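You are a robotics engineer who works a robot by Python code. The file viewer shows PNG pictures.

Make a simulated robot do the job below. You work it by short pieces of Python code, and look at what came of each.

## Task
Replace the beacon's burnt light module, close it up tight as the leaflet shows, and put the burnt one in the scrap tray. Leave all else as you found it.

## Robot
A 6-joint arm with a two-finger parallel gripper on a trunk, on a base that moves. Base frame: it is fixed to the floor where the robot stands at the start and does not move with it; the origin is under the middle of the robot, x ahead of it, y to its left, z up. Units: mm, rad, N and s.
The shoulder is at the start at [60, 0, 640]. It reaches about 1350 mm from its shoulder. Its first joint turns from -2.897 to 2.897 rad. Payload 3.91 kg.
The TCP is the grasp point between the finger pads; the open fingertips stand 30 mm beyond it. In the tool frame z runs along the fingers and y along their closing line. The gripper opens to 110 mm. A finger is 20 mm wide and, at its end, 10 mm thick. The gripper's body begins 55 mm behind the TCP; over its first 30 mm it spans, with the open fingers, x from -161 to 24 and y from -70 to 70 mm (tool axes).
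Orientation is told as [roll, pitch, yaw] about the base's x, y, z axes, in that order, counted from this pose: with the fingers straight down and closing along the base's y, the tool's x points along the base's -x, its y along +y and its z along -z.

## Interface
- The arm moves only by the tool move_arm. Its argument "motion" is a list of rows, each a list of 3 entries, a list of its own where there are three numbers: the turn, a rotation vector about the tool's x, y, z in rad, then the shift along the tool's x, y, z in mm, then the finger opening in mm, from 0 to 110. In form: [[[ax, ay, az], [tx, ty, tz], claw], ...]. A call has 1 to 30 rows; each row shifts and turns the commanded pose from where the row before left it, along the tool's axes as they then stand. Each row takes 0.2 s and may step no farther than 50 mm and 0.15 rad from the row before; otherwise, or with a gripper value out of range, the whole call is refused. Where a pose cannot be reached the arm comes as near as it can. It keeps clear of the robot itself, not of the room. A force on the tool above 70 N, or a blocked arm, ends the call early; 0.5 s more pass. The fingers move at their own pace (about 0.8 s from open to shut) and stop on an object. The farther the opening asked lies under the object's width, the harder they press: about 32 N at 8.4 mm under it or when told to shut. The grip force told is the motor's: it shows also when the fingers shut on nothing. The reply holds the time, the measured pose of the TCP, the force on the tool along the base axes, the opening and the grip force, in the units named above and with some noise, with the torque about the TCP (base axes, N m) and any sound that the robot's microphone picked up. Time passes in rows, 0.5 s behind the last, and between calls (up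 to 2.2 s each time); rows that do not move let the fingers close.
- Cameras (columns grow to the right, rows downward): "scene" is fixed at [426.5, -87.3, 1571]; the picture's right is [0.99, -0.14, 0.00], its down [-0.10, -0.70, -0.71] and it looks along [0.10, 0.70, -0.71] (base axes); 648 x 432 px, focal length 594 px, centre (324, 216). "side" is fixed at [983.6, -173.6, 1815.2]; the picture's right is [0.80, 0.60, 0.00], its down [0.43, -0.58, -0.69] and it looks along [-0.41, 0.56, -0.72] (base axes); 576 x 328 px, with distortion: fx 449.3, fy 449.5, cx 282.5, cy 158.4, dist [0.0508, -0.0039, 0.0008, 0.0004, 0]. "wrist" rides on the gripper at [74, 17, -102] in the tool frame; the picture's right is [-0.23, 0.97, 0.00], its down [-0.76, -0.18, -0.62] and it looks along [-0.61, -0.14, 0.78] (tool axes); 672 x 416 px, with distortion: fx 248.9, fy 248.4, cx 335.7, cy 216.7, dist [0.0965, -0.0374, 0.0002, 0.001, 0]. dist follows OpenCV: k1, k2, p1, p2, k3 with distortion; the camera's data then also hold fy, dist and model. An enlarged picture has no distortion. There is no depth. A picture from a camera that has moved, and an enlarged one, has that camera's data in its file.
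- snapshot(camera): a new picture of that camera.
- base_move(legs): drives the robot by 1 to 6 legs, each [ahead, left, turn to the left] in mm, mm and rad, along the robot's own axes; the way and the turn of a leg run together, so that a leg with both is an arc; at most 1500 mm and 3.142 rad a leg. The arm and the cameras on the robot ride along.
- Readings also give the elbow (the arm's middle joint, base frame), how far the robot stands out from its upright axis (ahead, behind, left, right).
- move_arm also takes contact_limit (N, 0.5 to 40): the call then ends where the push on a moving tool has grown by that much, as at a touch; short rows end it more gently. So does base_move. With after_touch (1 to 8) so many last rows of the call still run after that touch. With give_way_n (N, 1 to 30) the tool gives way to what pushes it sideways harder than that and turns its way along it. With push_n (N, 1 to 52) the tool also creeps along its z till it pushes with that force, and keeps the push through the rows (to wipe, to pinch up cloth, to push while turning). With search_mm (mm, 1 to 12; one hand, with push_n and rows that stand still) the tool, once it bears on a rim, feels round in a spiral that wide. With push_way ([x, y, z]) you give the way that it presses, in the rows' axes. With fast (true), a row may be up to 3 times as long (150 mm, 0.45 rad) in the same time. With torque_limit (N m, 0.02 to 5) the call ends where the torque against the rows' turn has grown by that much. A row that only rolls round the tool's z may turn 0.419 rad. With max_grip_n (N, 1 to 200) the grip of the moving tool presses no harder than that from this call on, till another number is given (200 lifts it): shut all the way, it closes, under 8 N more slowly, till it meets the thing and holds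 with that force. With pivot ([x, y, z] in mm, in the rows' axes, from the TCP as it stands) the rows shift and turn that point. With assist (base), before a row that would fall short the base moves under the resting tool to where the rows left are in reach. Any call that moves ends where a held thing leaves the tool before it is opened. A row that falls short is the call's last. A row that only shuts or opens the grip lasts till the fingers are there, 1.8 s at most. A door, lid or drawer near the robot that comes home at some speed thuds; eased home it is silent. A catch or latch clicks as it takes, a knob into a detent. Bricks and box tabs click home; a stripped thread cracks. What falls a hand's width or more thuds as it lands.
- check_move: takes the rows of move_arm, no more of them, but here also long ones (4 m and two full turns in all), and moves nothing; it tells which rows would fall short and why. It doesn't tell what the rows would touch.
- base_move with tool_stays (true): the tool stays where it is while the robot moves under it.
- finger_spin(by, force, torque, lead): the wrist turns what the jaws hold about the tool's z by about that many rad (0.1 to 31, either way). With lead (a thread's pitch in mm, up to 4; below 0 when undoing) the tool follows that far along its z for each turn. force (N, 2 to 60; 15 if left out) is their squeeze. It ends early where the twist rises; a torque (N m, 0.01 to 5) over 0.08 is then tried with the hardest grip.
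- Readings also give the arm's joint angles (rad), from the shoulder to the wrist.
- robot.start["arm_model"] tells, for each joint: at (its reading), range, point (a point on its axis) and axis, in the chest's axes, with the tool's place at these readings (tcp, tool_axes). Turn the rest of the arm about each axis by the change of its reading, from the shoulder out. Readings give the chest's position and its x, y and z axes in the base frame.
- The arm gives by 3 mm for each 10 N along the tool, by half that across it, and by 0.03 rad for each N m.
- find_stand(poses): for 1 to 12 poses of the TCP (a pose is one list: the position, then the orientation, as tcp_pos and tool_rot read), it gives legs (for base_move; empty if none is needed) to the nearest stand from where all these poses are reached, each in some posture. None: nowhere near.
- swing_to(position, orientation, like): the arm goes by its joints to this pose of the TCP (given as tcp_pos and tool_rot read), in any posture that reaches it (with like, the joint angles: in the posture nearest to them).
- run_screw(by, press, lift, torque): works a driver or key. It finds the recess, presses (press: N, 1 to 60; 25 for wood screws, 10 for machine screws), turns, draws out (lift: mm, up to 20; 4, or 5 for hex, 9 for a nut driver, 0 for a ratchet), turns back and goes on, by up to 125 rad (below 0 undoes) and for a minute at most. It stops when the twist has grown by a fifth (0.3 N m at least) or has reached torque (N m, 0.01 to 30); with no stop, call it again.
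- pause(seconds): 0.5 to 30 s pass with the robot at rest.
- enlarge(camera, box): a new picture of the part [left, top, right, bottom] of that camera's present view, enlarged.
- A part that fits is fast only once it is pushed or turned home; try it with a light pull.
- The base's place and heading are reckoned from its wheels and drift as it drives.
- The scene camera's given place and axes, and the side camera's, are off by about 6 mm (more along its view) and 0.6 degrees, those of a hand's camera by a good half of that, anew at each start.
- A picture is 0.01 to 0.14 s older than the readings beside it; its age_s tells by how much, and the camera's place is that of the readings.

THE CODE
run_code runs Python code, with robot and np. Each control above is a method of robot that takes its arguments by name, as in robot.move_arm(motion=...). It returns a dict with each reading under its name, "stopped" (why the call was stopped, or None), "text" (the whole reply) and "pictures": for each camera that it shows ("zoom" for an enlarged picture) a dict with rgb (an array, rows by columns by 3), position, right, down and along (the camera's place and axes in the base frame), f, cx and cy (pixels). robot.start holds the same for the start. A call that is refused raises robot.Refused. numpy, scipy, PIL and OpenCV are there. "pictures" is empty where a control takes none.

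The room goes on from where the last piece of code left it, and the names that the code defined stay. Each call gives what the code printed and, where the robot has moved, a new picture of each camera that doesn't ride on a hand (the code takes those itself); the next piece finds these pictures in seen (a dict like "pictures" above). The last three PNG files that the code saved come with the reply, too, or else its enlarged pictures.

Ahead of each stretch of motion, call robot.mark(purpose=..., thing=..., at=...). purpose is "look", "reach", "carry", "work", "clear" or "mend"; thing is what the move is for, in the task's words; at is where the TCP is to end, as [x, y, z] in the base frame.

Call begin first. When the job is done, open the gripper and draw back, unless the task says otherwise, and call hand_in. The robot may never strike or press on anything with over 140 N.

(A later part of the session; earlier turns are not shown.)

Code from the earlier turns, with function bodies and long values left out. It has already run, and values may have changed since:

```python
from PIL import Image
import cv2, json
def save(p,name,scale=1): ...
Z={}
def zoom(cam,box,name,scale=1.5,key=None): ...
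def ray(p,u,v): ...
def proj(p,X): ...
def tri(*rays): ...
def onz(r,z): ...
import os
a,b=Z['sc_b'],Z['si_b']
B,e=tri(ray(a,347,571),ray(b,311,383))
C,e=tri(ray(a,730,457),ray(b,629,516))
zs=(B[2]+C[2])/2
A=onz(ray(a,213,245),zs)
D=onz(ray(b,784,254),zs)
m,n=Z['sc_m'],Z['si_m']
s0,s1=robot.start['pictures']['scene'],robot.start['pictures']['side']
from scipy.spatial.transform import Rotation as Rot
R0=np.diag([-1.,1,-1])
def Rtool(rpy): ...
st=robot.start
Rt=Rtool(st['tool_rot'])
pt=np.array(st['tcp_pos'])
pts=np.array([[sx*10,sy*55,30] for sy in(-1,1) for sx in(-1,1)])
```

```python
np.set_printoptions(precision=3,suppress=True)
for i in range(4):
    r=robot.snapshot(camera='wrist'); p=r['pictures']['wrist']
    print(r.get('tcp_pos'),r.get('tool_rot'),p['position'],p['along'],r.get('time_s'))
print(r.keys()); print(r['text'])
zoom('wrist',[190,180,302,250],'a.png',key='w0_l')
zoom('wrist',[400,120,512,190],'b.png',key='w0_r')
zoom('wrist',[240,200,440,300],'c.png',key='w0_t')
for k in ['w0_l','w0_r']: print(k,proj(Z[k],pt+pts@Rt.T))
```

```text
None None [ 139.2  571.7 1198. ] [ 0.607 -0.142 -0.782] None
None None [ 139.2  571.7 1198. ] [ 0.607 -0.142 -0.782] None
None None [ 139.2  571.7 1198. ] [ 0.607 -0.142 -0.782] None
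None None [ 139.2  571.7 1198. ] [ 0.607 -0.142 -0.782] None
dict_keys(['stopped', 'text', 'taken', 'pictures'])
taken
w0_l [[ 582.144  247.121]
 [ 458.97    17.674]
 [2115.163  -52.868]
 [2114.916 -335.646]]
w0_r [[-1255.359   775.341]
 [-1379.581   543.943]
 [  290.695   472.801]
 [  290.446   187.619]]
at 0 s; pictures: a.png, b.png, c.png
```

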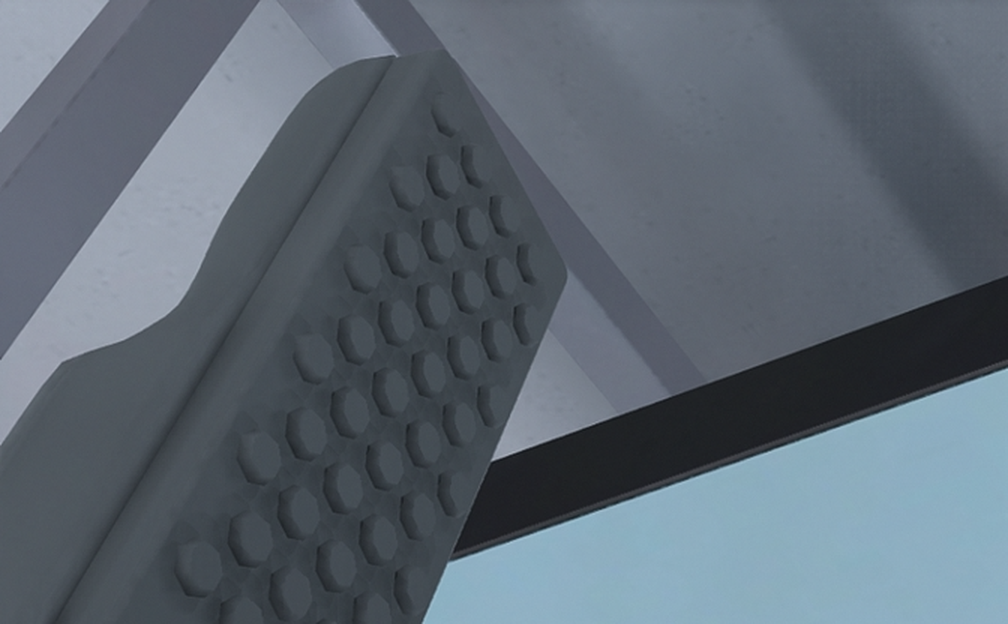

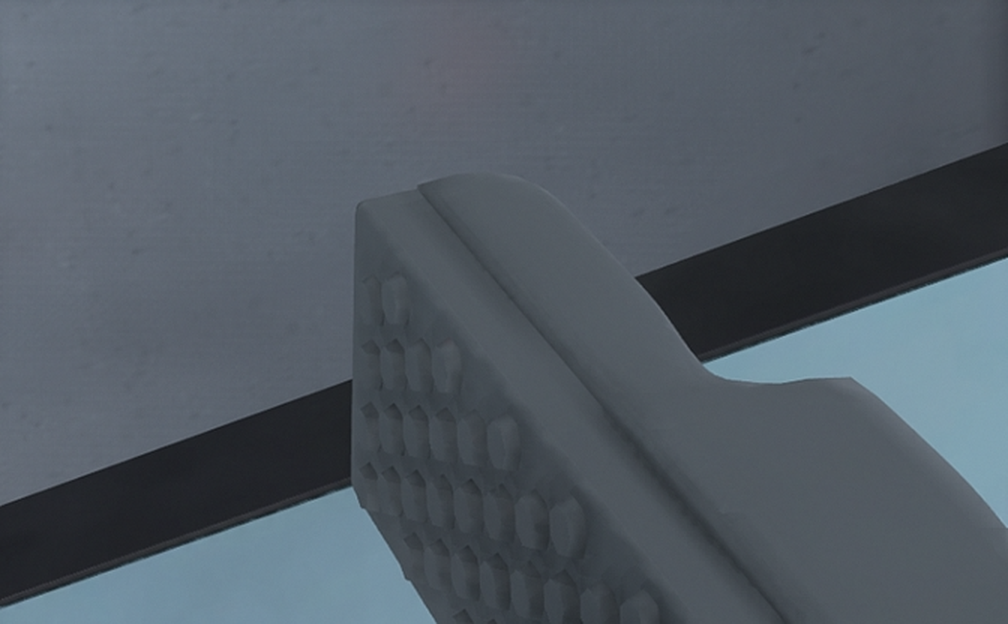

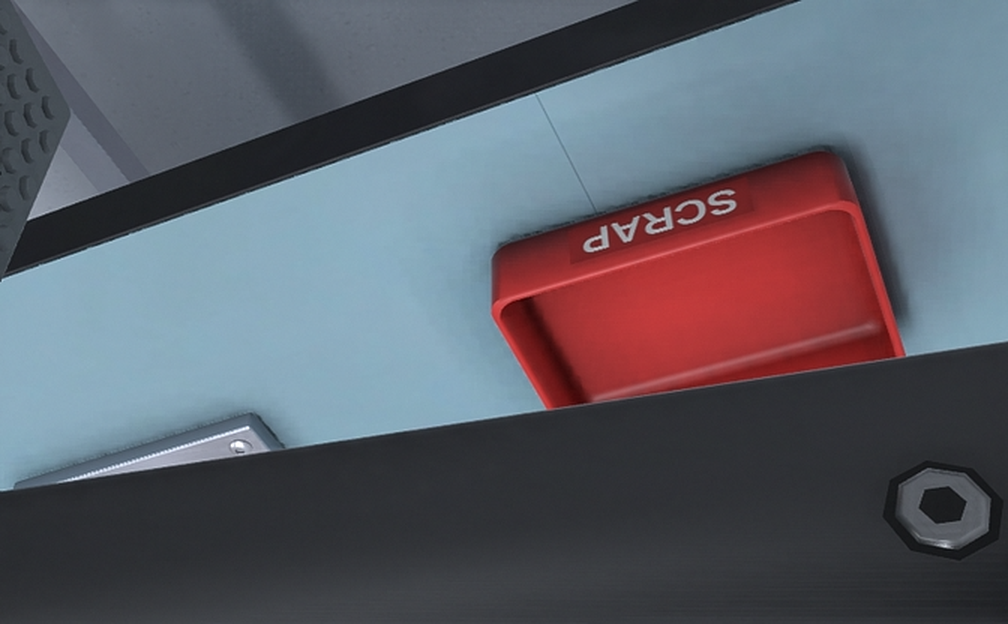

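```python
from scipy.optimize import least_squares
for k in Z: Z[k]['cam']={'sc':'scene','si':'side'}.get(k[:2],'wrist')
for k,c in [('s0','scene'),('s1','side')]:
    Z[k]=dict(robot.start['pictures'][c]); Z[k]['cam']=c
ERR={c:np.zeros(6) for c in ['scene','side','wrist']}
def corr(p,e=None):
    if e is None: e=ERR[p['cam']]
    M=np.array([p['right'],p['down'],p['along']],float).T
    U,_,Vt=np.linalg.svd(M); M=U@Vt
    q=dict(p); q['position']=np.array(p['position'])+M@e[:3]
    M2=M@Rot.from_rotvec(e[3:]).as_matrix()
    q['right'],q['down'],q['along']=M2.T
    return q
OBS=[]  # (key, name, u, v, sigma)
FOBS=[] # (key, tcp, R, (sx,sy,halfopen), u,v,sigma)
for k,sx,sy,u,v,s in [('w0_l',1,-1,441,48,3),('w0_l',-1,-1,568,275,3),('w0_r',1,1,358,203,3),('w0_r',-1,1,352,490,3),
   ('sc_g0',1,1,515,178,3),('sc_g0',-1,1,610,171,3),('si_g0',1,1,785,291,3),('si_g0',-1,1,843,314,3),('si_g0',-1,-1,545,521,4),('sc_g0',-1,-1,544,516,8)]:
    FOBS.append((k,pt,Rt,(sx,sy,55.0),u,v,s))
OBS+=[('sc_b','A',213,245,1.5),('sc_b','B',347,571,1.5),('sc_b','C',730,457,1.5),('si_b','B',311,383,1.5),('si_b','C',629,516,1.5),('si_b','D',784,254,1.5),('si_m','D',55,594,1.5),('w0_t','A',239,447,2)]
for nm,p,q in [('m1',(508,349),(390,351)),('m2',(583,329),(447,371)),('m3',(550,273),(472,327)),('m4',(475,292),(416,309)),
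  ('h1',(454,590),(308,501)),('h2',(648,541),(461,557)),('h3',(408,129),(631,231)),('h4',(227,173),(485,180)),('ring',(364,189),(529,237))]:
    s=3 if nm[0]=='m' else 1.5
    OBS+=[('sc_m',nm,*p,s),('si_m',nm,*q,s)]
PT={}
def ba(verbose=True):
    names=sorted({o[1] for o in OBS})
    x0=[]
    for nme in names:
        if nme not in PT:
            rs=[ray(corr(Z[o[0]]),o[2],o[3]) for o in OBS if o[1]==nme]
            PT[nme]=tri(*rs)[0] if len({(Z[o[0]]['cam'],tuple(Z[o[0]]['position'])) for o in OBS if o[1]==nme})>1 else onz(rs[0],900)
        x0+=list(PT[nme])
    cams=['scene','side','wrist']
    wpos=sorted({tuple(np.round(Z[o[0]]['position'],1)) for o in OBS if Z[o[0]]['cam']=='wrist'})
    x0=np.r_[np.concatenate([ERR[c] for c in cams]),9.5,30,np.zeros(6*len(wpos)),x0]
    n0=20+6*len(wpos)
    def res(x,det=False):
        E={c:x[6*i:6*i+6] for i,c in enumerate(cams)}
        P={nme:x[n0+3*i:n0+3+3*i] for i,nme in enumerate(names)}
        W={w:x[20+6*i:26+6*i] for i,w in enumerate(wpos)}
        cache={}
        def cp(k):
            if k not in cache:
                e=E[Z[k]['cam']]
                if Z[k]['cam']=='wrist': e=e+W[tuple(np.round(Z[k]['position'],1))]
                cache[k]=corr(Z[k],e)
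            return cache[k]
        out=[]
        for k,nme,u,v,s in OBS:
            d=proj(cp(k),P[nme])[0]-(u,v); out+=list(d/s)
            if det: print(k,nme,d.round(1))
        for k,t,R,(sx,sy,h),u,v,s in FOBS:
            d=proj(corr(Z[k],E[Z[k]['cam']]),t+R@np.array([sx*x[18],sy*h,x[19]]))[0]-(u,v); out+=list(d/s)
            if det: print(k,sx,sy,d.round(1))
        for c in cams:
            f=0.6 if c=='wrist' else 1
            out+=list(E[c]/(f*np.array([4,4,8,.007,.007,.007])))
        for w in W: out+=list(W[w]/np.array([.25,.25,.25,.001,.001,.001]))
        out+=[(x[18]-9.5)/.5,(x[19]-30)/.5]
        for g in ['ABCD',['h1','h2','h3','h4'],['m1','m2','m3','m4']]:
            Q=np.array([P[i] for i in g]); out+=list((Q[:,2]-Q[:,2].mean())/0.1)
            out+=list((Q[0]+Q[2]-Q[1]-Q[3])[:2]/0.1); out+=[(np.linalg.norm(Q[0]-Q[2])-np.linalg.norm(Q[1]-Q[3]))/0.1]
        out+=[(np.linalg.norm(P['A']-P['B'])-np.linalg.norm(P['C']-P['B']))/0.1]
        return np.array(out)
    s=least_squares(res,x0,x_scale='jac',loss='soft_l1',f_scale=2)
    x=s.x
    for i,c in enumerate(cams): ERR[c]=x[6*i:6*i+6].copy()
    for i,nme in enumerate(names): PT[nme]=x[n0+3*i:n0+3+3*i].copy()
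    cov=np.linalg.inv(s.jac.T@s.jac); sd=np.sqrt(np.diag(cov))
    if verbose: res(x,True)
    print('cost',s.cost,'finger',x[18:20]); 
    for i,c in enumerate(cams): print(c,ERR[c][:3],np.degrees(ERR[c][3:]),sd[6*i:6*i+3])
    for i,w in enumerate(wpos): print(w,x[20+6*i:23+6*i],x[23+6*i:26+6*i]*1000)
    for i,nme in enumerate(names): print(nme,PT[nme],sd[n0+3*i:n0+3+3*i])
    c=np.mean([PT[i] for i in 'ABCD'],0); d=PT['C']-PT['B']; print('centre',c,'side',np.linalg.norm(d),'ang',np.degrees(np.arctan2(d[1],d[0])))
ba()
```

```text
sc_b A [0.3 0.2]
sc_b B [-0.   0.4]
sc_b C [-0.3  0.8]
si_b B [ 0.5 -0.2]
si_b C [ 0.  -0.2]
si_b D [ 0.1 -1. ]
si_m D [0.4 0.1]
w0_t A [-0.3  0.5]
sc_m m1 [ 0.5 -0.7]
si_m m1 [ 0.2 -0.4]
sc_m m2 [-0.5  0.7]
si_m m2 [1. 1.]
sc_m m3 [-0.8  0.4]
si_m m3 [0.1 1.2]
sc_m m4 [ 0.8 -0.4]
si_m m4 [-1.4 -1.9]
sc_m h1 [0.6 0.1]
si_m h1 [-0.3 -0.5]
sc_m h2 [ 0.  -1.9]
si_m h2 [-1.3  1.2]
sc_m h3 [-0.2  0.3]
si_m h3 [0.4 0.5]
sc_m h4 [-0.7  0.5]
si_m h4 [ 0.8 -0.2]
sc_m ring [-0.  -0.1]
si_m ring [-0.1  0.2]
w0_l 1 -1 [ 1.  -0.7]
w0_l -1 -1 [-0.6  0.6]
w0_r 1 1 [-0.6 -0.1]
w0_r -1 1 [ 0.2 -0.1]
sc_g0 1 1 [2.  0.2]
sc_g0 -1 1 [-1.  -0.4]
si_g0 1 1 [-0.9 -1.1]
si_g0 -1 1 [-3.6  1.3]
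si_g0 -1 -1 [3.1 0.1]
sc_g0 -1 -1 [ 2.3 -4.2]
cost 9.898295282137497 finger [ 9.624 29.844]
scene [-0.886  4.162 -1.805] [-0.567 -0.515 -0.205] [3.022 2.607 4.145]
side [ 0.089 -1.2    7.764] [ 0.192 -0.063 -0.02 ] [3.293 3.277 6.643]
wrist [-1.028 -2.732  6.762] [-0.099 -0.093 -0.014] [0.583 0.622 0.473]
(np.float64(139.2), np.float64(571.7), np.float64(1198.0)) [-0.012  0.021 -0.007] [-0.173 -0.1   -0.009]
A [498.144 391.231 888.281] [1.548 1.328 1.754]
B [514.74  301.018 888.285] [1.731 1.623 1.758]
C [604.96  317.616 888.288] [2.098 1.708 1.759]
D [588.367 407.819 888.273] [1.943 1.443 1.758]
h1 [614.592 465.413 881.235] [2.11  1.51  1.986]
h2 [649.476 471.896 881.228] [2.285 1.56  1.989]
h3 [630.614 573.353 881.25 ] [2.202 1.627 1.99 ]
h4 [595.736 566.866 881.245] [2.022 1.579 1.987]
m1 [623.109 480.08  924.012] [2.117 1.513 1.847]
m2 [636.121 482.455 924.023] [2.182 1.544 1.847]
m3 [633.712 495.668 924.023] [2.169 1.534 1.847]
m4 [620.7   493.293 924.009] [2.101 1.524 1.847]
ring [616.745 550.402 891.003] [2.116 1.622 2.036]
centre [551.552 354.421 888.282] side 91.73487193724426 ang 10.424602923553199
at 0 s; pictures: none, as the robot has not moved
```

```python
from PIL import ImageDraw
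BC=np.mean([PT[i] for i in 'ABCD'],0)[:2]
def circ(c,r,z,n=72):
    t=np.linspace(0,2*np.pi,n); return np.c_[c[0]+r*np.cos(t),c[1]+r*np.sin(t),np.full(n,z)]
def overlay(key,curves,name,col=(0,255,0)):
    p=Z[key]; im=Image.fromarray(p['rgb'].astype(np.uint8)); s=p.get('scale',1)
    im=im.resize((int(im.width*s),int(im.height*s)),Image.LANCZOS); d=ImageDraw.Draw(im)
    for c in curves:
        uv=proj(corr(p),c)
        if len(uv)==1: d.ellipse([uv[0,0]-2,uv[0,1]-2,uv[0,0]+2,uv[0,1]+2],outline=col)
        else: d.line([tuple(x) for x in uv],fill=col)
    im.save(name)
def axis_dist(key,u,v,c):
    o,d=ray(corr(Z[key]),u,v); t=np.dot(c-o[:2],d[:2])/np.dot(d[:2],d[:2]); X=o+t*d
    return np.linalg.norm(X[:2]-c),X[2]
def on_cyl(key,u,v,c,r,far=False):
    o,d=ray(corr(Z[key]),u,v); a=d[:2]@d[:2]; b=2*(o[:2]-c)@d[:2]; cc=(o[:2]-c)@(o[:2]-c)-r*r
    t=(-b+(1 if far else -1)*np.sqrt(b*b-4*a*cc))/(2*a); return o+t*d
for uv in [(336,345),(599,350),(346,270),(604,280),(360,190),(604,185),(356,260),(597,280)]: print(uv,axis_dist('sc_b',*uv,BC))
for uv,r in [((470,464),31),((472,432),31),((475,405),30),((478,372),30),((478,360),28),((485,272),27.5)]: print(uv,on_cyl('sc_b',*uv,BC,r))
print(on_cyl('sc_b',478,78,BC,24,True))
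s0,s1=corr(Z['s0']),corr(Z['s1'])
for nm,p,q in [('tray -x-y',(271,244),(269,158)),('tray +x-y',(327,229),(297,168)),('tray +x+y',(307,182),(313,144)),('tray -x+y',(256,192),(287,136)),
 ('leaf near bottom',(550,330),(344,284)),('leaf far bottom',(411,148),(386,164)),('pipe',(503,399),(276,284)),('disc1',(354,181),(341,160)),('disc2',(379,122),(390,141)),('leaf far top',(513,-3),(471,103))]:
    print(nm,tri(ray(s0,*p),ray(s1,*q)))
print('edge',[onz(ray(s0,*q),878) for q in [(290,430),(235,250),(200,130)]])
overlay('sc_b',[circ(BC,31,886),circ(BC,30,908),circ(BC,30,920),circ(BC,27,952)],'a.png')
overlay('si_b',[circ(BC,31,886),circ(BC,30,908),circ(BC,30,920),circ(BC,27,952)],'b.png')
```

```text
(336, 345) (np.float64(29.73514047104062), np.float64(886.561068110732))
(599, 350) (np.float64(30.358846008593225), np.float64(896.946733882949))
(346, 270) (np.float64(28.371549287710728), np.float64(916.3533692915344))
(604, 280) (np.float64(29.199914359955773), np.float64(923.9242343366241))
(360, 190) (np.float64(26.264968372577478), np.float64(946.4841466690212))
(604, 185) (np.float64(26.279445395523286), np.float64(958.0582171855876))
(356, 260) (np.float64(26.252274835970507), np.float64(920.2657779428346))
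(597, 280) (np.float64(27.673525721886), np.float64(923.3613554035953))
(470, 464) [546.682 323.806 888.708]
(472, 432) [546.383 323.855 901.748]
(475, 405) [546.702 324.816 910.994]
(478, 372) [546.604 324.832 923.901]
(478, 360) [546.9   326.81  925.531]
(485, 272) [546.591 327.372 957.636]
[555.159 378.149 958.269]
tray -x-y (array([422.914, 512.969, 900.672]), [3.4987437598539155, 3.4987437598537516])
tray +x-y (array([510.45 , 526.182, 905.518]), [2.5365809335897453, 2.5365809335898333])
tray +x+y (array([492.404, 632.356, 906.752]), [0.6202812811019952, 0.6202812811019346])
tray -x+y (array([407.911, 621.389, 902.454]), [1.6170255530956972, 1.6170255530958568])
leaf near bottom (array([788.603, 318.333, 881.632]), [1.5221405501627137, 1.5221405501625709])
leaf far bottom (array([690.445, 709.992, 888.264]), [3.8033046483851742, 3.8033046483850934])
pipe (array([677.208, 212.885, 916.   ]), [0.5406758584712484, 0.5406758584712692])
disc1 (array([576.648, 655.103, 875.71 ]), [1.0026006261797953, 1.0026006261800984])
disc2 (array([652.592, 810.864, 877.122]), [2.272517830028829, 2.2725178300286073])
leaf far top (array([ 837.263,  755.573, 1142.864]), [0.34338825994273303, 0.3433882599426769])
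edge [array([424.265, 226.439, 878.   ]), array([367.534, 523.999, 878.   ]), array([311.053, 836.258, 878.   ])]
at 0 s; pictures: a.png, b.png
```

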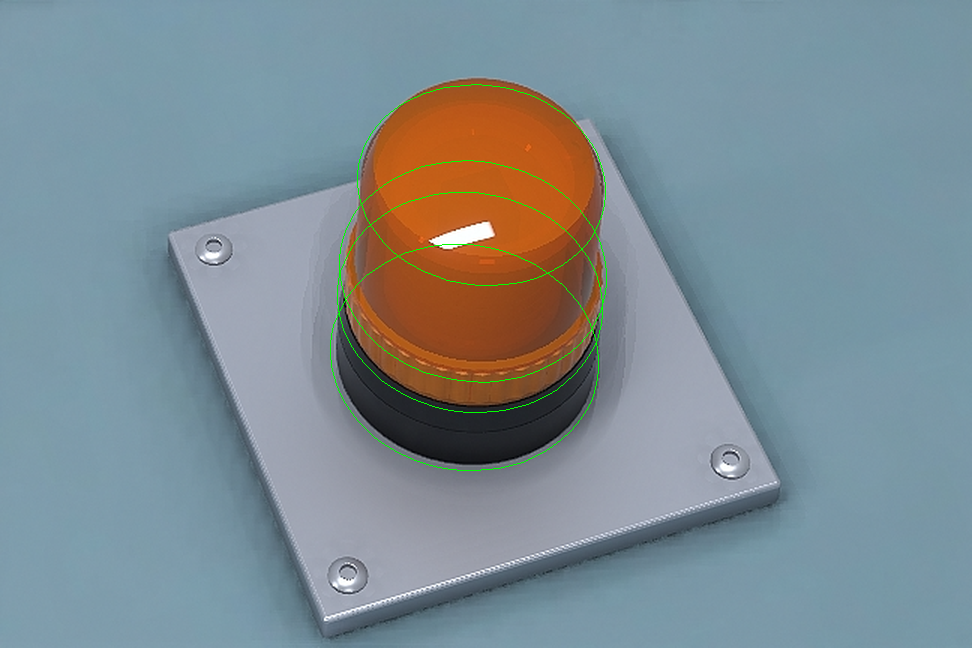

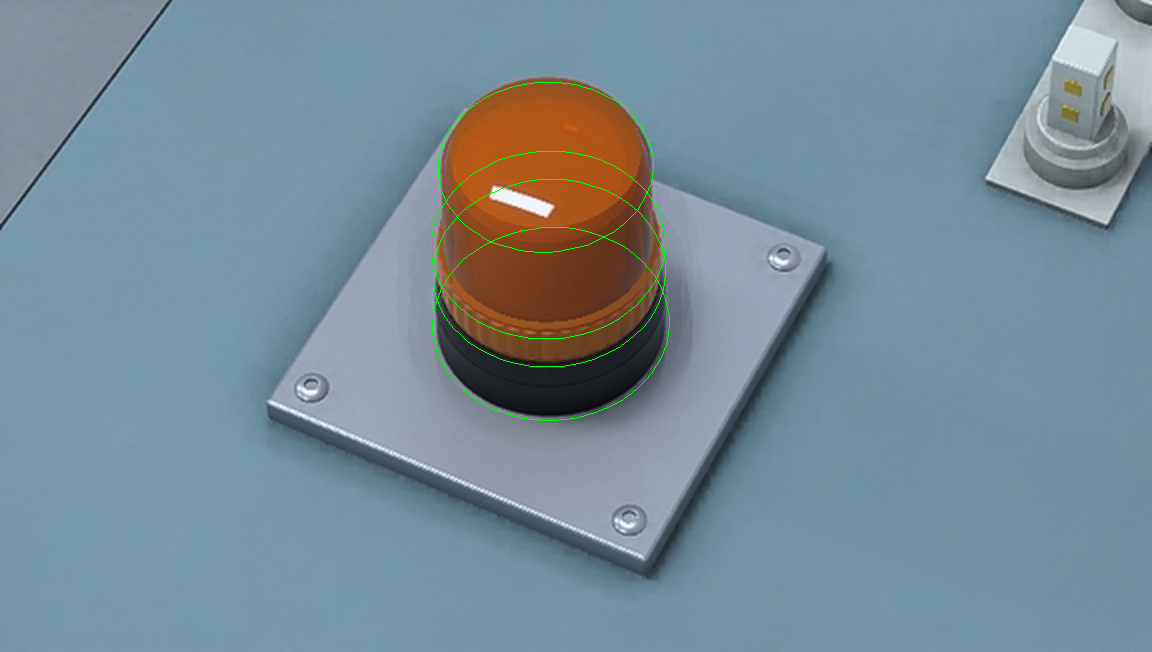

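```python
LAST=robot.start
def pose(r=None):
    r=r or LAST
    return np.array(r['tcp_pos'],float),Rtool(r['tool_rot'])
def Ryaw(deg): return Rtool([0,0,np.radians(deg)])
def rows_from(poses,claws,p0,R0_):
    rows=[]; p,R=p0,R0_
    for (q,S),c in zip(poses,claws):
        rows.append([[float(x) for x in Rot.from_matrix(R.T@S).as_rotvec()],[float(x) for x in R.T@(q-p)],float(c)]); p,R=q,S
    return rows
def plan(wps,R1,c0,c1,vmax=42,wmax=0.135,blend=25,start=None,rot_span=(0,1),claw_span=(0,1),nmin=2):
    """smooth path through waypoints (corners rounded), eased at both ends"""
    p0,Rs=start or pose()
    P=[p0]+[np.array(w,float) for w in wps]
    pts=[P[0]]
    for i in range(1,len(P)-1):
        a=P[i-1]-P[i]; b=P[i+1]-P[i]; bl=blend[i-1] if hasattr(blend,'__len__') else blend
        la=min(bl,np.linalg.norm(a)*(0.5 if i>1 else 0.9)); lb=min(bl,np.linalg.norm(b)*(0.5 if i<len(P)-2 else 0.9))
        A_=P[i]+a/np.linalg.norm(a)*la; B_=P[i]+b/np.linalg.norm(b)*lb
        for t in np.linspace(0,1,12): pts.append((1-t)**2*A_+2*t*(1-t)*P[i]+t*t*B_)
    pts.append(P[-1]); pts=np.array(pts)
    s=np.r_[0,np.cumsum(np.linalg.norm(np.diff(pts,axis=0),axis=1))]; L=max(s[-1],1e-6)
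    rv=Rot.from_matrix(Rs.T@R1).as_rotvec()
    def prof(n):
        v=np.minimum(1,np.minimum(np.arange(n)+0.7,n-np.arange(n)-0.3)/max(1.5,min(3.5,n/3))); return np.cumsum(v)/v.sum()
    for n in range(nmin,31):
        u=prof(n); w=np.clip((u-rot_span[0])/(rot_span[1]-rot_span[0]),0,1)
        if np.diff(np.r_[0,u]).max()*L<=vmax and np.diff(np.r_[0,w]).max()*np.linalg.norm(rv)<=wmax: break
    poses=[(np.array([np.interp(ui*L,s,pts[:,k]) for k in range(3)]),Rs@Rot.from_rotvec(rv*wi).as_matrix()) for ui,wi in zip(u,w)]
    cl=c0+(c1-c0)*np.clip((u-claw_span[0])/(claw_span[1]-claw_span[0]),0,1)
    return rows_from(poses,cl,p0,Rs)
def show(r):
    global LAST
    if 'tcp_pos' in r: LAST=r
    print(r['text']); 
    if r.get('stopped'): print('STOPPED',r['stopped'])
    return r
def mv(rows,**kw): return show(robot.move_arm(motion=rows,**kw))
def wz(X,half,name,key,scale=1.5,cam='wrist'):
    """enlarge about a world point"""
    if cam=='wrist': p=dict(robot.snapshot(camera='wrist')['pictures']['wrist']); p['cam']='wrist'
    else: p=Z['s0' if cam=='scene' else 's1']
    u,v=proj(corr(p),X)[0]; H,W=p['rgb'].shape[:2]; hv=half*H/W
    u=np.clip(u,half,W-half); v=np.clip(v,hv,H-hv)
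    q=zoom(cam,[int(round(u-half)),int(round(v-hv)),int(round(u+half)),int(round(v+hv))],name,scale,key); q['cam']=cam
    q['tcp'],q['R']=pose()
    return q
YAW=100.4
rows=plan([[BC[0],BC[1],1060],[BC[0],BC[1],1005]],Ryaw(YAW),110,78,blend=60,rot_span=(0,0.9))
print(len(rows)); print(robot.check_move(motion=rows)['text'])
robot.mark(purpose='reach',thing="beacon's dome",at=[float(BC[0]),float(BC[1]),941])
r=mv(rows)
wz([BC[0],BC[1],900],130,'a.png','w1_b',scale=2)
```

```text
18
every row is in reach
time_s: 5.2
tcp_pos: [550.6, 354.0, 1008.0]
tool_rot: [0.003, 0.004, 1.753]
wrist_force: [-0.1, -0.5, 0.7]
ft_torque: [-0.01, 0.0, -0.01]
opening: 77.9
grasp_force: 0.1
joint angles: [-0.627, 0.012, 0.0, 1.674, -0.003, 1.456, -1.126]
elbow: [102.1, 32.0, 1234.0]
joints allow a turn about the tool's z of: [4.014, -1.745]
robot x, y, heading: [2.6, 1.2, 0.003]
stands out: [612.0, 305.0, 524.0, 305.0]
chest position: [62.8, 1.2, 639.3]
chest axes: [[1.0, 0.0, -0.0027], [0.0, 1.0, -0.0013], [0.0027, 0.0013, 1.0]]
at 5 s; pictures: scene, side, a.png
```

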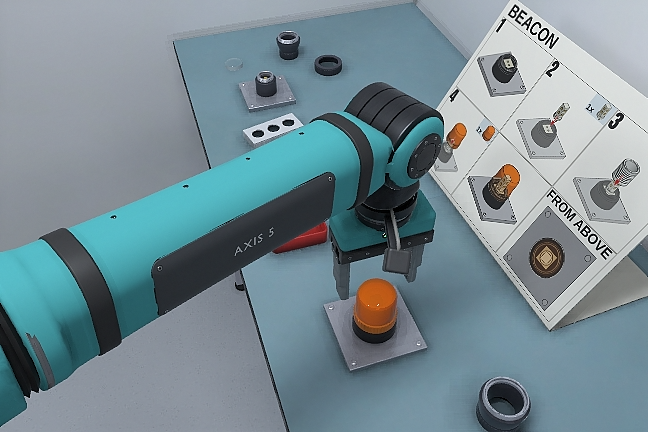

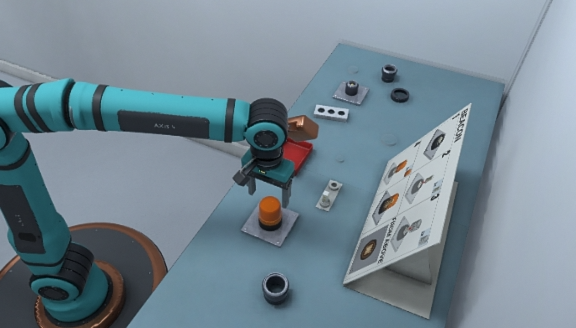

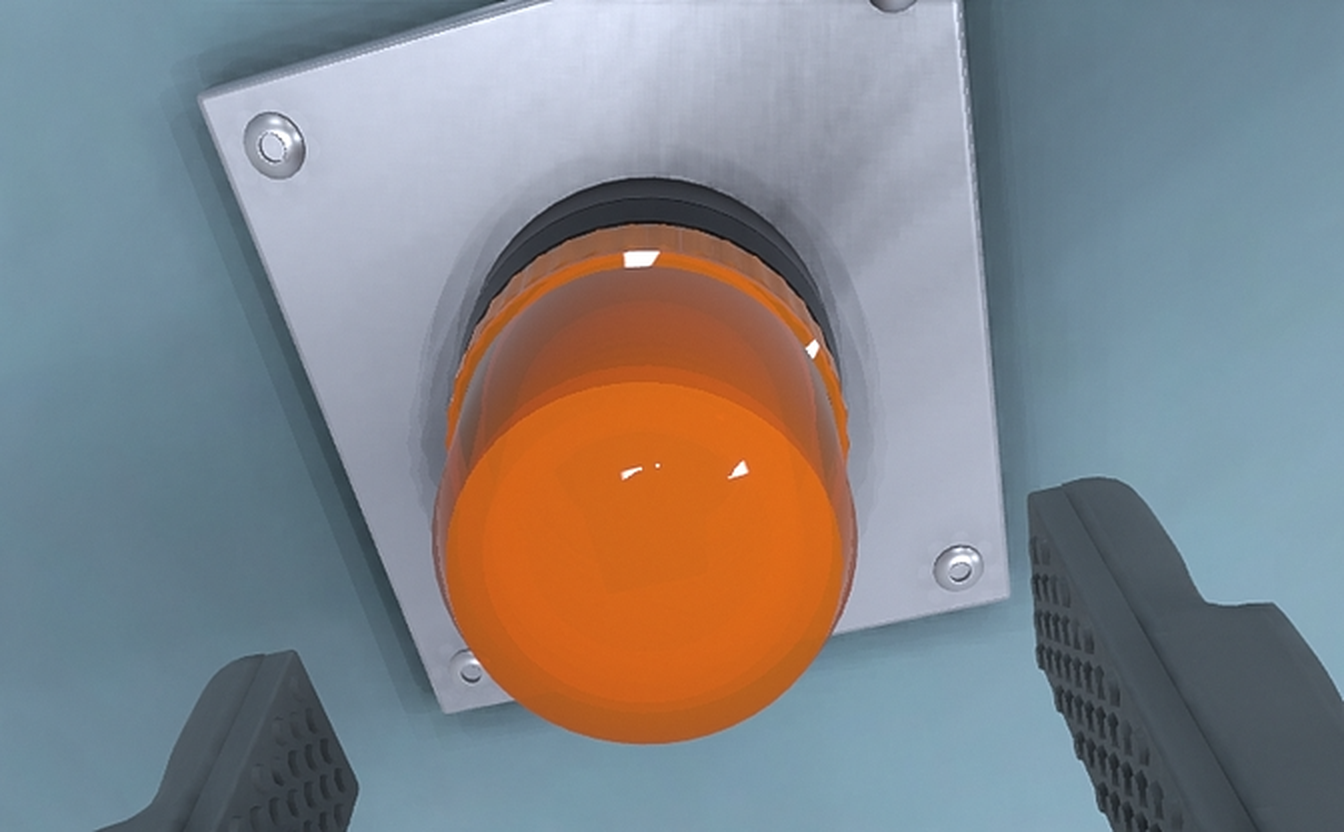

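```python
wz([BC[0],BC[1]-20,888],135,'a.png','w1_c',scale=2)
t,R=pose()
wz(t+R@[0,0,30],54,'b.png','sc_g1',cam='scene')
wz(t+R@[0,0,30],48,'c.png','si_g1',cam='side',scale=2)
pts=np.array([[sx*9.62,sy*39,29.84] for sy in(-1,1) for sx in(-1,1)])
for k in ['sc_g1','si_g1','w1_b']: print(k,proj(corr(Z[k]),t+pts@R.T))
for k in ['w1_b','w1_c']: print(k,proj(corr(Z[k]),[PT[i] for i in 'ABCD']))
```

```text
sc_g1 [[718.594 203.384]
 [773.887 305.135]
 [200.575 340.551]
 [248.021 447.094]]
si_g1 [[773.818 358.384]
 [730.908 427.057]
 [428.472 224.586]
 [382.636 290.228]]
w1_b [[ 380.774  793.468]
 [ 317.111  654.266]
 [1057.746  662.696]
 [1048.849  499.816]]
w1_b [[982.006 571.077]
 [927.117 -26.973]
 [298.176 144.167]
 [490.788 672.228]]
w1_c [[976.019 714.984]
 [923.048 137.835]
 [316.087 302.994]
 [501.968 812.599]]
at 5 s; pictures: a.png, b.png, c.png
```

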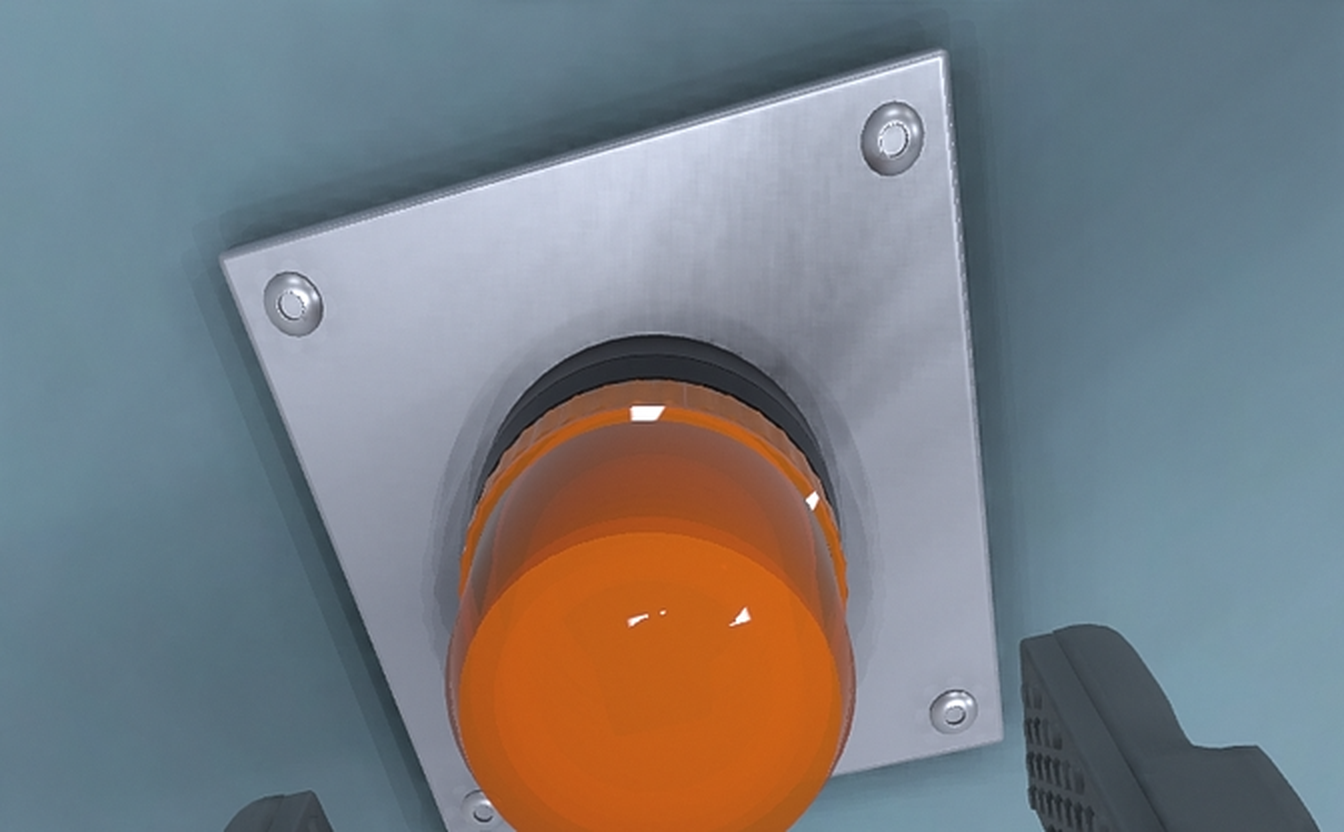

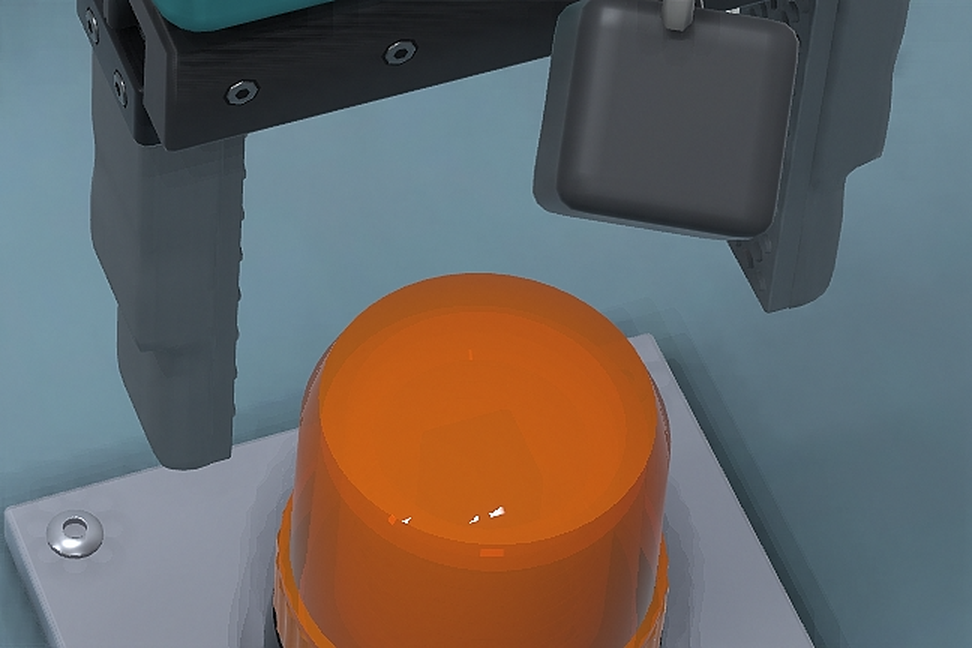

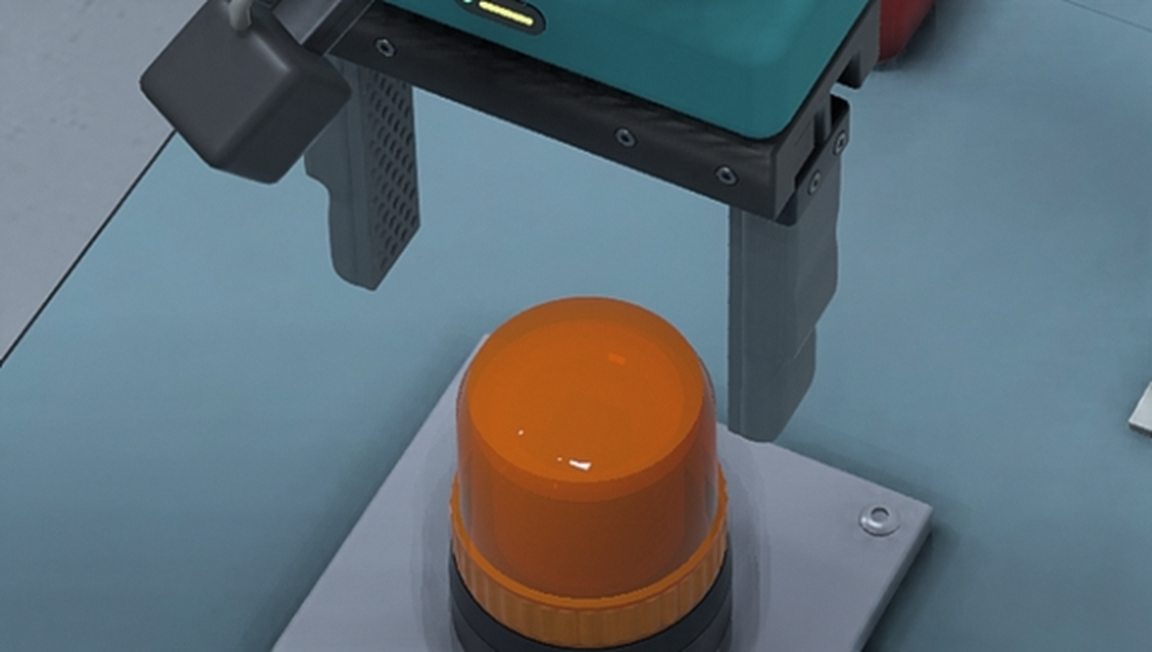

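```python
np.set_printoptions(precision=4,suppress=True)
for k,(tt,RR) in [('w0_l',(pt,Rt)),('w0_r',(pt,Rt)),('w0_f',(pt,Rt)),('w1_b',(t,R)),('w1_c',(t,R))]:
    p=Z[k]; print(k,RR.T@(p['position']-tt),RR.T@p['right'],RR.T@p['down'],RR.T@p['along'],p['f'],p['cx'],p['cy'],p['rgb'].shape,p['cam'],list(p.keys()))
p=dict(robot.snapshot(camera='wrist')['pictures']['wrist']); p['cam']='wrist'; p['scale']=2; Z['w1']=p
overlay('w1',[[PT[i]] for i in 'ABCD']+[[x] for x in t+pts@R.T],'a.png')
q=dict(robot.start['pictures']['wrist']); q['cam']='wrist'; q['scale']=2; Z['w0']=q
pts0=np.array([[sx*9.62,sy*55,29.84] for sy in(-1,1) for sx in(-1,1)])
overlay('w0',[[PT[i]] for i in 'ABCD']+[[x] for x in pt+pts0@Rt.T],'b.png')
```

```text
w0_l [  73.3033   18.0015 -101.5356] [-0.227   0.9739  0.0012] [-0.7608 -0.1766 -0.6246] [-0.6081 -0.1427  0.7809] 1481.8 858.6 217.9 (416, 672, 3) wrist ['position', 'right', 'down', 'along', 'f', 'cx', 'cy', 'age_s', 'rgb', 'scale', 'cam']
w0_r [  73.3033   18.0015 -101.5356] [-0.227   0.9739  0.0012] [-0.7608 -0.1766 -0.6246] [-0.6081 -0.1427  0.7809] 1494.4 -362.4 570.5 (416, 672, 3) wrist ['position', 'right', 'down', 'along', 'f', 'cx', 'cy', 'age_s', 'rgb', 'scale', 'cam']
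w0_f [  73.3033   18.0015 -101.5356] [-0.227   0.9739  0.0012] [-0.7608 -0.1766 -0.6246] [-0.6081 -0.1427  0.7809] 399.1 330.5 202.9 (416, 672, 3) wrist ['position', 'right', 'down', 'along', 'f', 'cx', 'cy', 'age_s', 'rgb', 'scale', 'cam']
w1_b [  73.8818   15.9767 -101.1578] [-0.228   0.9737  0.002 ] [-0.7619 -0.177  -0.6231] [-0.6063 -0.1436  0.7822] 658.1 330.7 421.3 (416, 672, 3) wrist ['position', 'right', 'down', 'along', 'f', 'cx', 'cy', 'age_s', 'rgb', 'scale', 'cam', 'tcp', 'R']
w1_c [  73.8818   15.9767 -101.1578] [-0.228   0.9737  0.002 ] [-0.7619 -0.177  -0.6231] [-0.6063 -0.1436  0.7822] 635.1 333.3 488.5 (416, 672, 3) wrist ['position', 'right', 'down', 'along', 'f', 'cx', 'cy', 'age_s', 'rgb', 'scale', 'cam', 'tcp', 'R']
at 5 s; pictures: a.png, b.png
```

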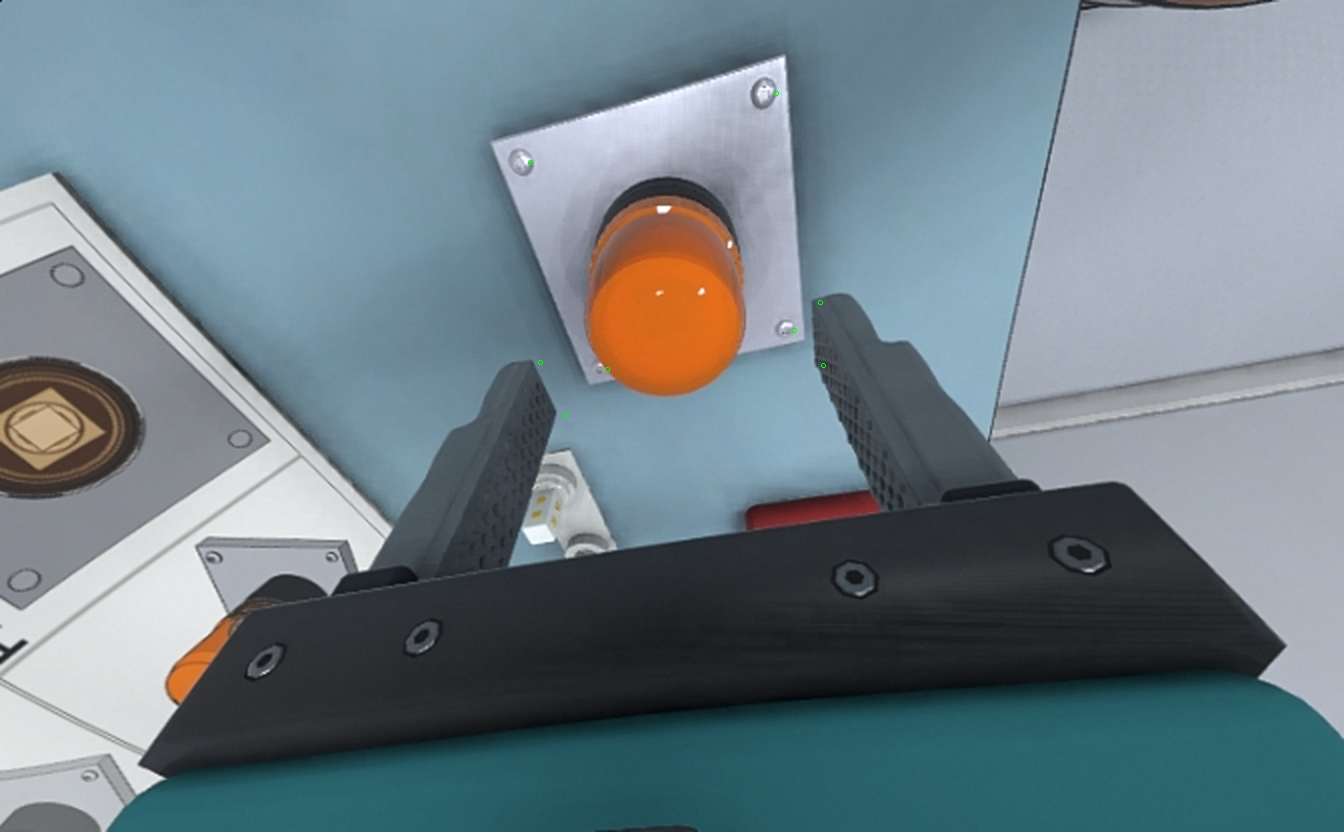

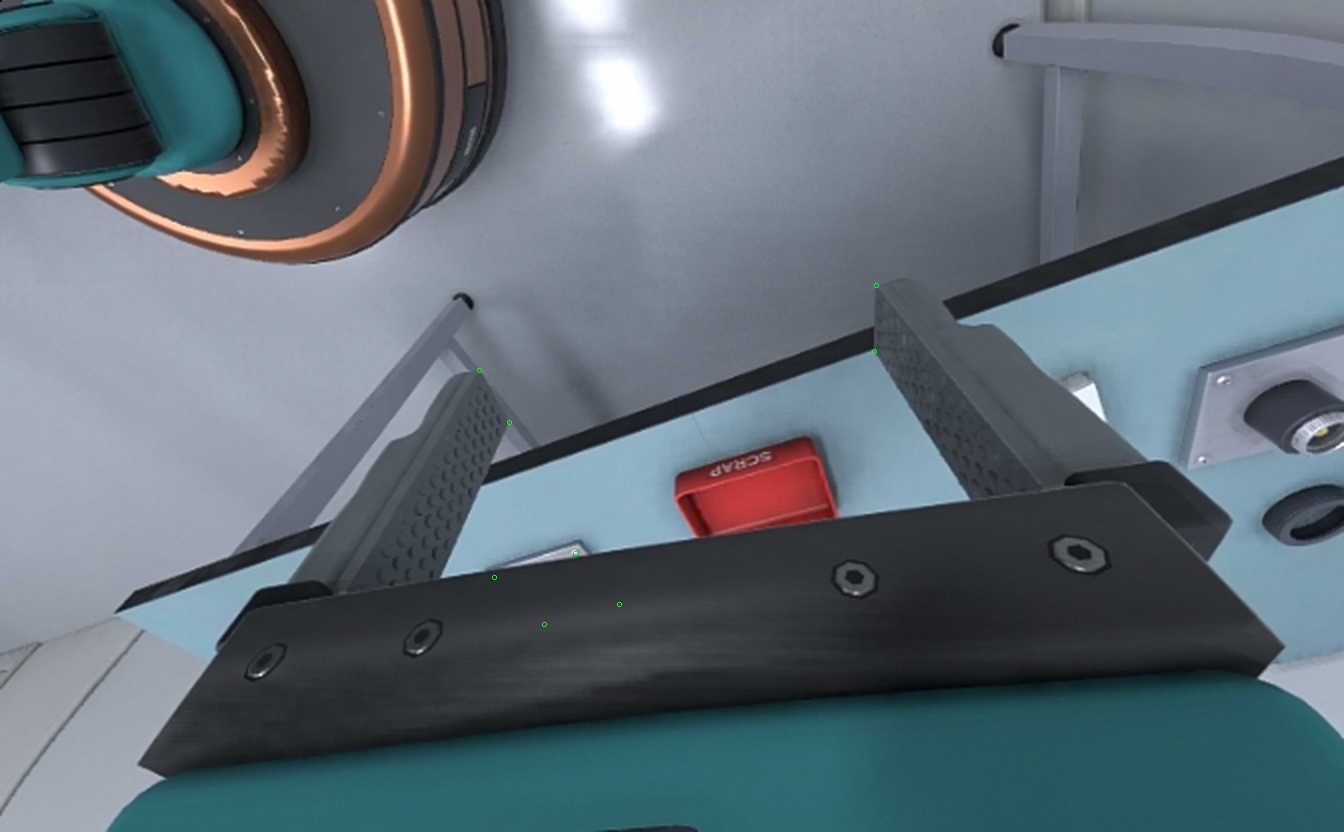

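```python
a_=np.radians(13.15); az=0.7816; ah=np.sqrt(1-az*az)
M_right=np.array([-np.sin(a_),np.cos(a_),0]); M_along=np.array([-ah*np.cos(a_),-ah*np.sin(a_),az]); M_down=np.cross(M_along,M_right)
MR=np.array([M_right,M_down,M_along]).T; MP=np.array([73.9,17.25,-101.7])
def campose(p=None):
    if p is None: p=robot.snapshot(camera='wrist')['pictures']['wrist']
    M=np.array([p['right'],p['down'],p['along']],float).T; U,_,Vt=np.linalg.svd(M); M=U@Vt
    R=M@MR.T; return np.array(p['position'])-R@MP,R
def rpy(R): return Rot.from_matrix(R@R0).as_euler('xyz')
t0,Rr0=campose(Z['w0']); t1,Rr1=campose(Z['w1']); print(t0,rpy(Rr0),t1,rpy(Rr1))
FOBS=[(k,t0,Rr0,a,u,v,s) for k,_,_,a,u,v,s in FOBS]
for k,sx,sy,u,v,s in [('w1_b',1,-1,293,651,2),('w1_b',-1,-1,358,790,2),('w1_b',1,1,1029,495,2),('w1_b',-1,1,1037,662,3),
   ('sc_g1',1,-1,768,311,3),('sc_g1',1,1,231,457,3),('si_g1',1,1,374,289,3),('si_g1',-1,1,419,222,3),('si_g1',1,-1,729,431,4)]:
    FOBS.append((k,t1,Rr1,(sx,sy,39.0),u,v,s))
OBS+=[('w1_c','A',954.5,714.5,1.5),('w1_c','B',893,140,1.5),('w1_c','C',291.5,305,1.5),('w1_c','D',483,812,2),('w1_b','D',471,671,2),('w1_b','A',960,571,1.5),('w1_b','C',272.5,147,1.5)]
def ba(verbose=True):
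    names=sorted({o[1] for o in OBS})
    x0=[]
    for nme in names:
        if nme not in PT:
            rs=[ray(corr(Z[o[0]]),o[2],o[3]) for o in OBS if o[1]==nme]
            PT[nme]=tri(*rs)[0] if len({(Z[o[0]]['cam'],tuple(Z[o[0]]['position'])) for o in OBS if o[1]==nme})>1 else onz(rs[0],900)
        x0+=list(PT[nme])
    cams=['scene','side','wrist']
    wpos=sorted({tuple(np.round(Z[o[0]]['position'],1)) for o in OBS if Z[o[0]]['cam']=='wrist'})
    x0=np.r_[np.concatenate([ERR[c] for c in cams]),9.5,30,0,np.zeros(6*len(wpos)),x0]
    n0=21+6*len(wpos)
    def res(x,det=False):
        E={c:x[6*i:6*i+6] for i,c in enumerate(cams)}
        P={nme:x[n0+3*i:n0+3+3*i] for i,nme in enumerate(names)}
        W={w:x[21+6*i:27+6*i] for i,w in enumerate(wpos)}
        cache={}
        def cp(k):
            if k not in cache:
                e=E[Z[k]['cam']]
                if Z[k]['cam']=='wrist': e=e+W[tuple(np.round(Z[k]['position'],1))]
                cache[k]=corr(Z[k],e)
            return cache[k]
        out=[]
        for k,nme,u,v,s in OBS:
            d=proj(cp(k),P[nme])[0]-(u,v); out+=list(d/s)
            if det and np.abs(d/s).max()>1: print(k,nme,d.round(1))
        for k,t,R,(sx,sy,h),u,v,s in FOBS:
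            d=proj(corr(Z[k],E[Z[k]['cam']]),t+R@np.array([sx*x[18],sy*(h+x[20]),x[19]]))[0]-(u,v); out+=list(d/s)
            if det and np.abs(d/s).max()>1: print(k,sx,sy,d.round(1))
        for c in cams:
            f=0.6 if c=='wrist' else 1
            out+=list(E[c]/(f*np.array([4,4,8,.007,.007,.007])))
        for w in W: out+=list(W[w]/np.array([.15,.15,.15,.0005,.0005,.0005]))
        out+=[(x[18]-9.5)/.5,(x[19]-30)/.5,x[20]/0.7]
        for g in ['ABCD',['h1','h2','h3','h4'],['m1','m2','m3','m4']]:
            Q=np.array([P[i] for i in g]); out+=list((Q[:,2]-Q[:,2].mean())/0.1)
            out+=list((Q[0]+Q[2]-Q[1]-Q[3])[:2]/0.1); out+=[(np.linalg.norm(Q[0]-Q[2])-np.linalg.norm(Q[1]-Q[3]))/0.1]
        out+=[(np.linalg.norm(P['A']-P['B'])-np.linalg.norm(P['C']-P['B']))/0.1]
        return np.array(out)
    s=least_squares(res,x0,x_scale='jac',loss='soft_l1',f_scale=2)
    x=s.x
    for i,c in enumerate(cams): ERR[c]=x[6*i:6*i+6].copy()
    for i,nme in enumerate(names): PT[nme]=x[n0+3*i:n0+3+3*i].copy()
    cov=np.linalg.inv(s.jac.T@s.jac); sd=np.sqrt(np.diag(cov))
    if verbose: res(x,True)
    print('cost',s.cost,'finger',x[18:21]); 
    for i,c in enumerate(cams): print(c,ERR[c][:3],np.degrees(ERR[c][3:]),sd[6*i:6*i+3])
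    for i,w in enumerate(wpos): print(np.array(w),x[21+6*i:24+6*i],x[24+6*i:27+6*i]*1000)
    for i,nme in enumerate(names): print(nme,PT[nme],sd[n0+3*i:n0+3+3*i])
    c=np.mean([PT[i] for i in 'ABCD'],0); d=PT['C']-PT['B']; print('centre',c,'side',np.linalg.norm(d),'ang',np.degrees(np.arctan2(d[1],d[0])))
np.set_printoptions(precision=3,suppress=True)
ba()
```

```text
[ 212.9799  554.4469 1096.2134] [-0.0004  0.0013  0.0005] [ 552.0855  354.1447 1007.3871] [0.0012 0.0053 1.7525]
sc_m h2 [-0.  -1.7]
w1_b -1 1 [ 1.7 -4.3]
cost 11.942025110428283 finger [ 9.821 29.893  1.062]
scene [ 0.77   3.222 -5.598] [-0.553 -0.45  -0.347] [2.444 2.02  1.317]
side [ 1.036 -0.922  2.123] [ 0.18   0.008 -0.141] [2.784 2.839 2.195]
wrist [-0.272 -2.401  4.455] [-0.226 -0.082 -0.071] [0.355 0.443 0.711]
[ 139.2  571.7 1198. ] [ 0.005  0.014 -0.002] [-0.078  0.027 -0.021]
[ 548.5  278.9 1109.5] [-0.002  0.006  0.005] [-0.014 -0.029  0.001]
A [501.028 391.111 888.809] [0.253 0.391 0.83 ]
B [517.938 300.547 888.801] [0.25  0.367 0.831]
C [608.51  317.448 888.809] [0.283 0.388 0.831]
D [591.616 408.001 888.785] [0.27  0.428 0.836]
h1 [618.011 465.739 882.019] [0.455 0.829 1.272]
h2 [653.036 472.29  882.018] [0.504 0.854 1.275]
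h3 [633.981 574.138 882.041] [0.588 1.001 1.279]
h4 [598.962 567.582 882.028] [0.542 0.987 1.277]
m1 [626.444 480.459 924.975] [0.511 0.881 1.203]
m2 [639.51  482.865 924.986] [0.52  0.907 1.204]
m3 [637.07  496.129 924.986] [0.533 0.905 1.204]
m4 [624.005 493.722 924.972] [0.51  0.917 1.204]
ring [620.058 551.088 891.812] [0.543 1.082 1.417]
centre [554.773 354.277 888.801] side 92.13573898867398 ang 10.570043303940741
at 5 s; pictures: none, as the robot has not moved
```

```python
BC=np.mean([PT[i] for i in 'ABCD'],0)[:2]
def fitcirc(obs,c0,r0,z0,fixc=False):
    def res(x):
        c=c0 if fixc else x[:2]
        return np.array([np.linalg.norm(onz(ray(corr(Z[k]),u,v),x[3])[:2]-c)-x[2] for k,u,v in obs]+[1e-3*(x[0]-c0[0]),1e-3*(x[1]-c0[1])])
    s=least_squares(res,[c0[0],c0[1],r0,z0]); return s.x,np.abs(s.fun).max()
print('body foot',fitcirc([('sc_b',470,464),('si_b',550,415),('w1_c',655,335),('sc_b',380,432),('sc_b',570,420),('w1_c',560,365),('w1_c',760,374)],BC,30,887,True))
print('ring bottom',fitcirc([('sc_b',475,405),('si_b',548,361),('w1_c',655,379),('sc_b',380,368),('sc_b',570,369),('w1_c',560,404),('w1_c',760,416)],BC,29,910,True))
overlay('sc_b',[circ(BC,30.2,886.8),circ(BC,28.8,909.5),circ(BC,28.8,922.5),circ(BC,26.3,956)],'a.png')
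overlay('w1_b',[circ(BC,30.2,886.8),circ(BC,28.8,909.5),circ(BC,28.8,922.5),circ(BC,26.3,956)],'b.png')
```

```text
body foot (array([554.773, 354.277,  29.428, 886.62 ]), np.float64(0.2631584927717121))
ring bottom (array([554.773, 354.277,  28.466, 909.016]), np.float64(0.21882592974181492))
at 5 s; pictures: a.png, b.png
```

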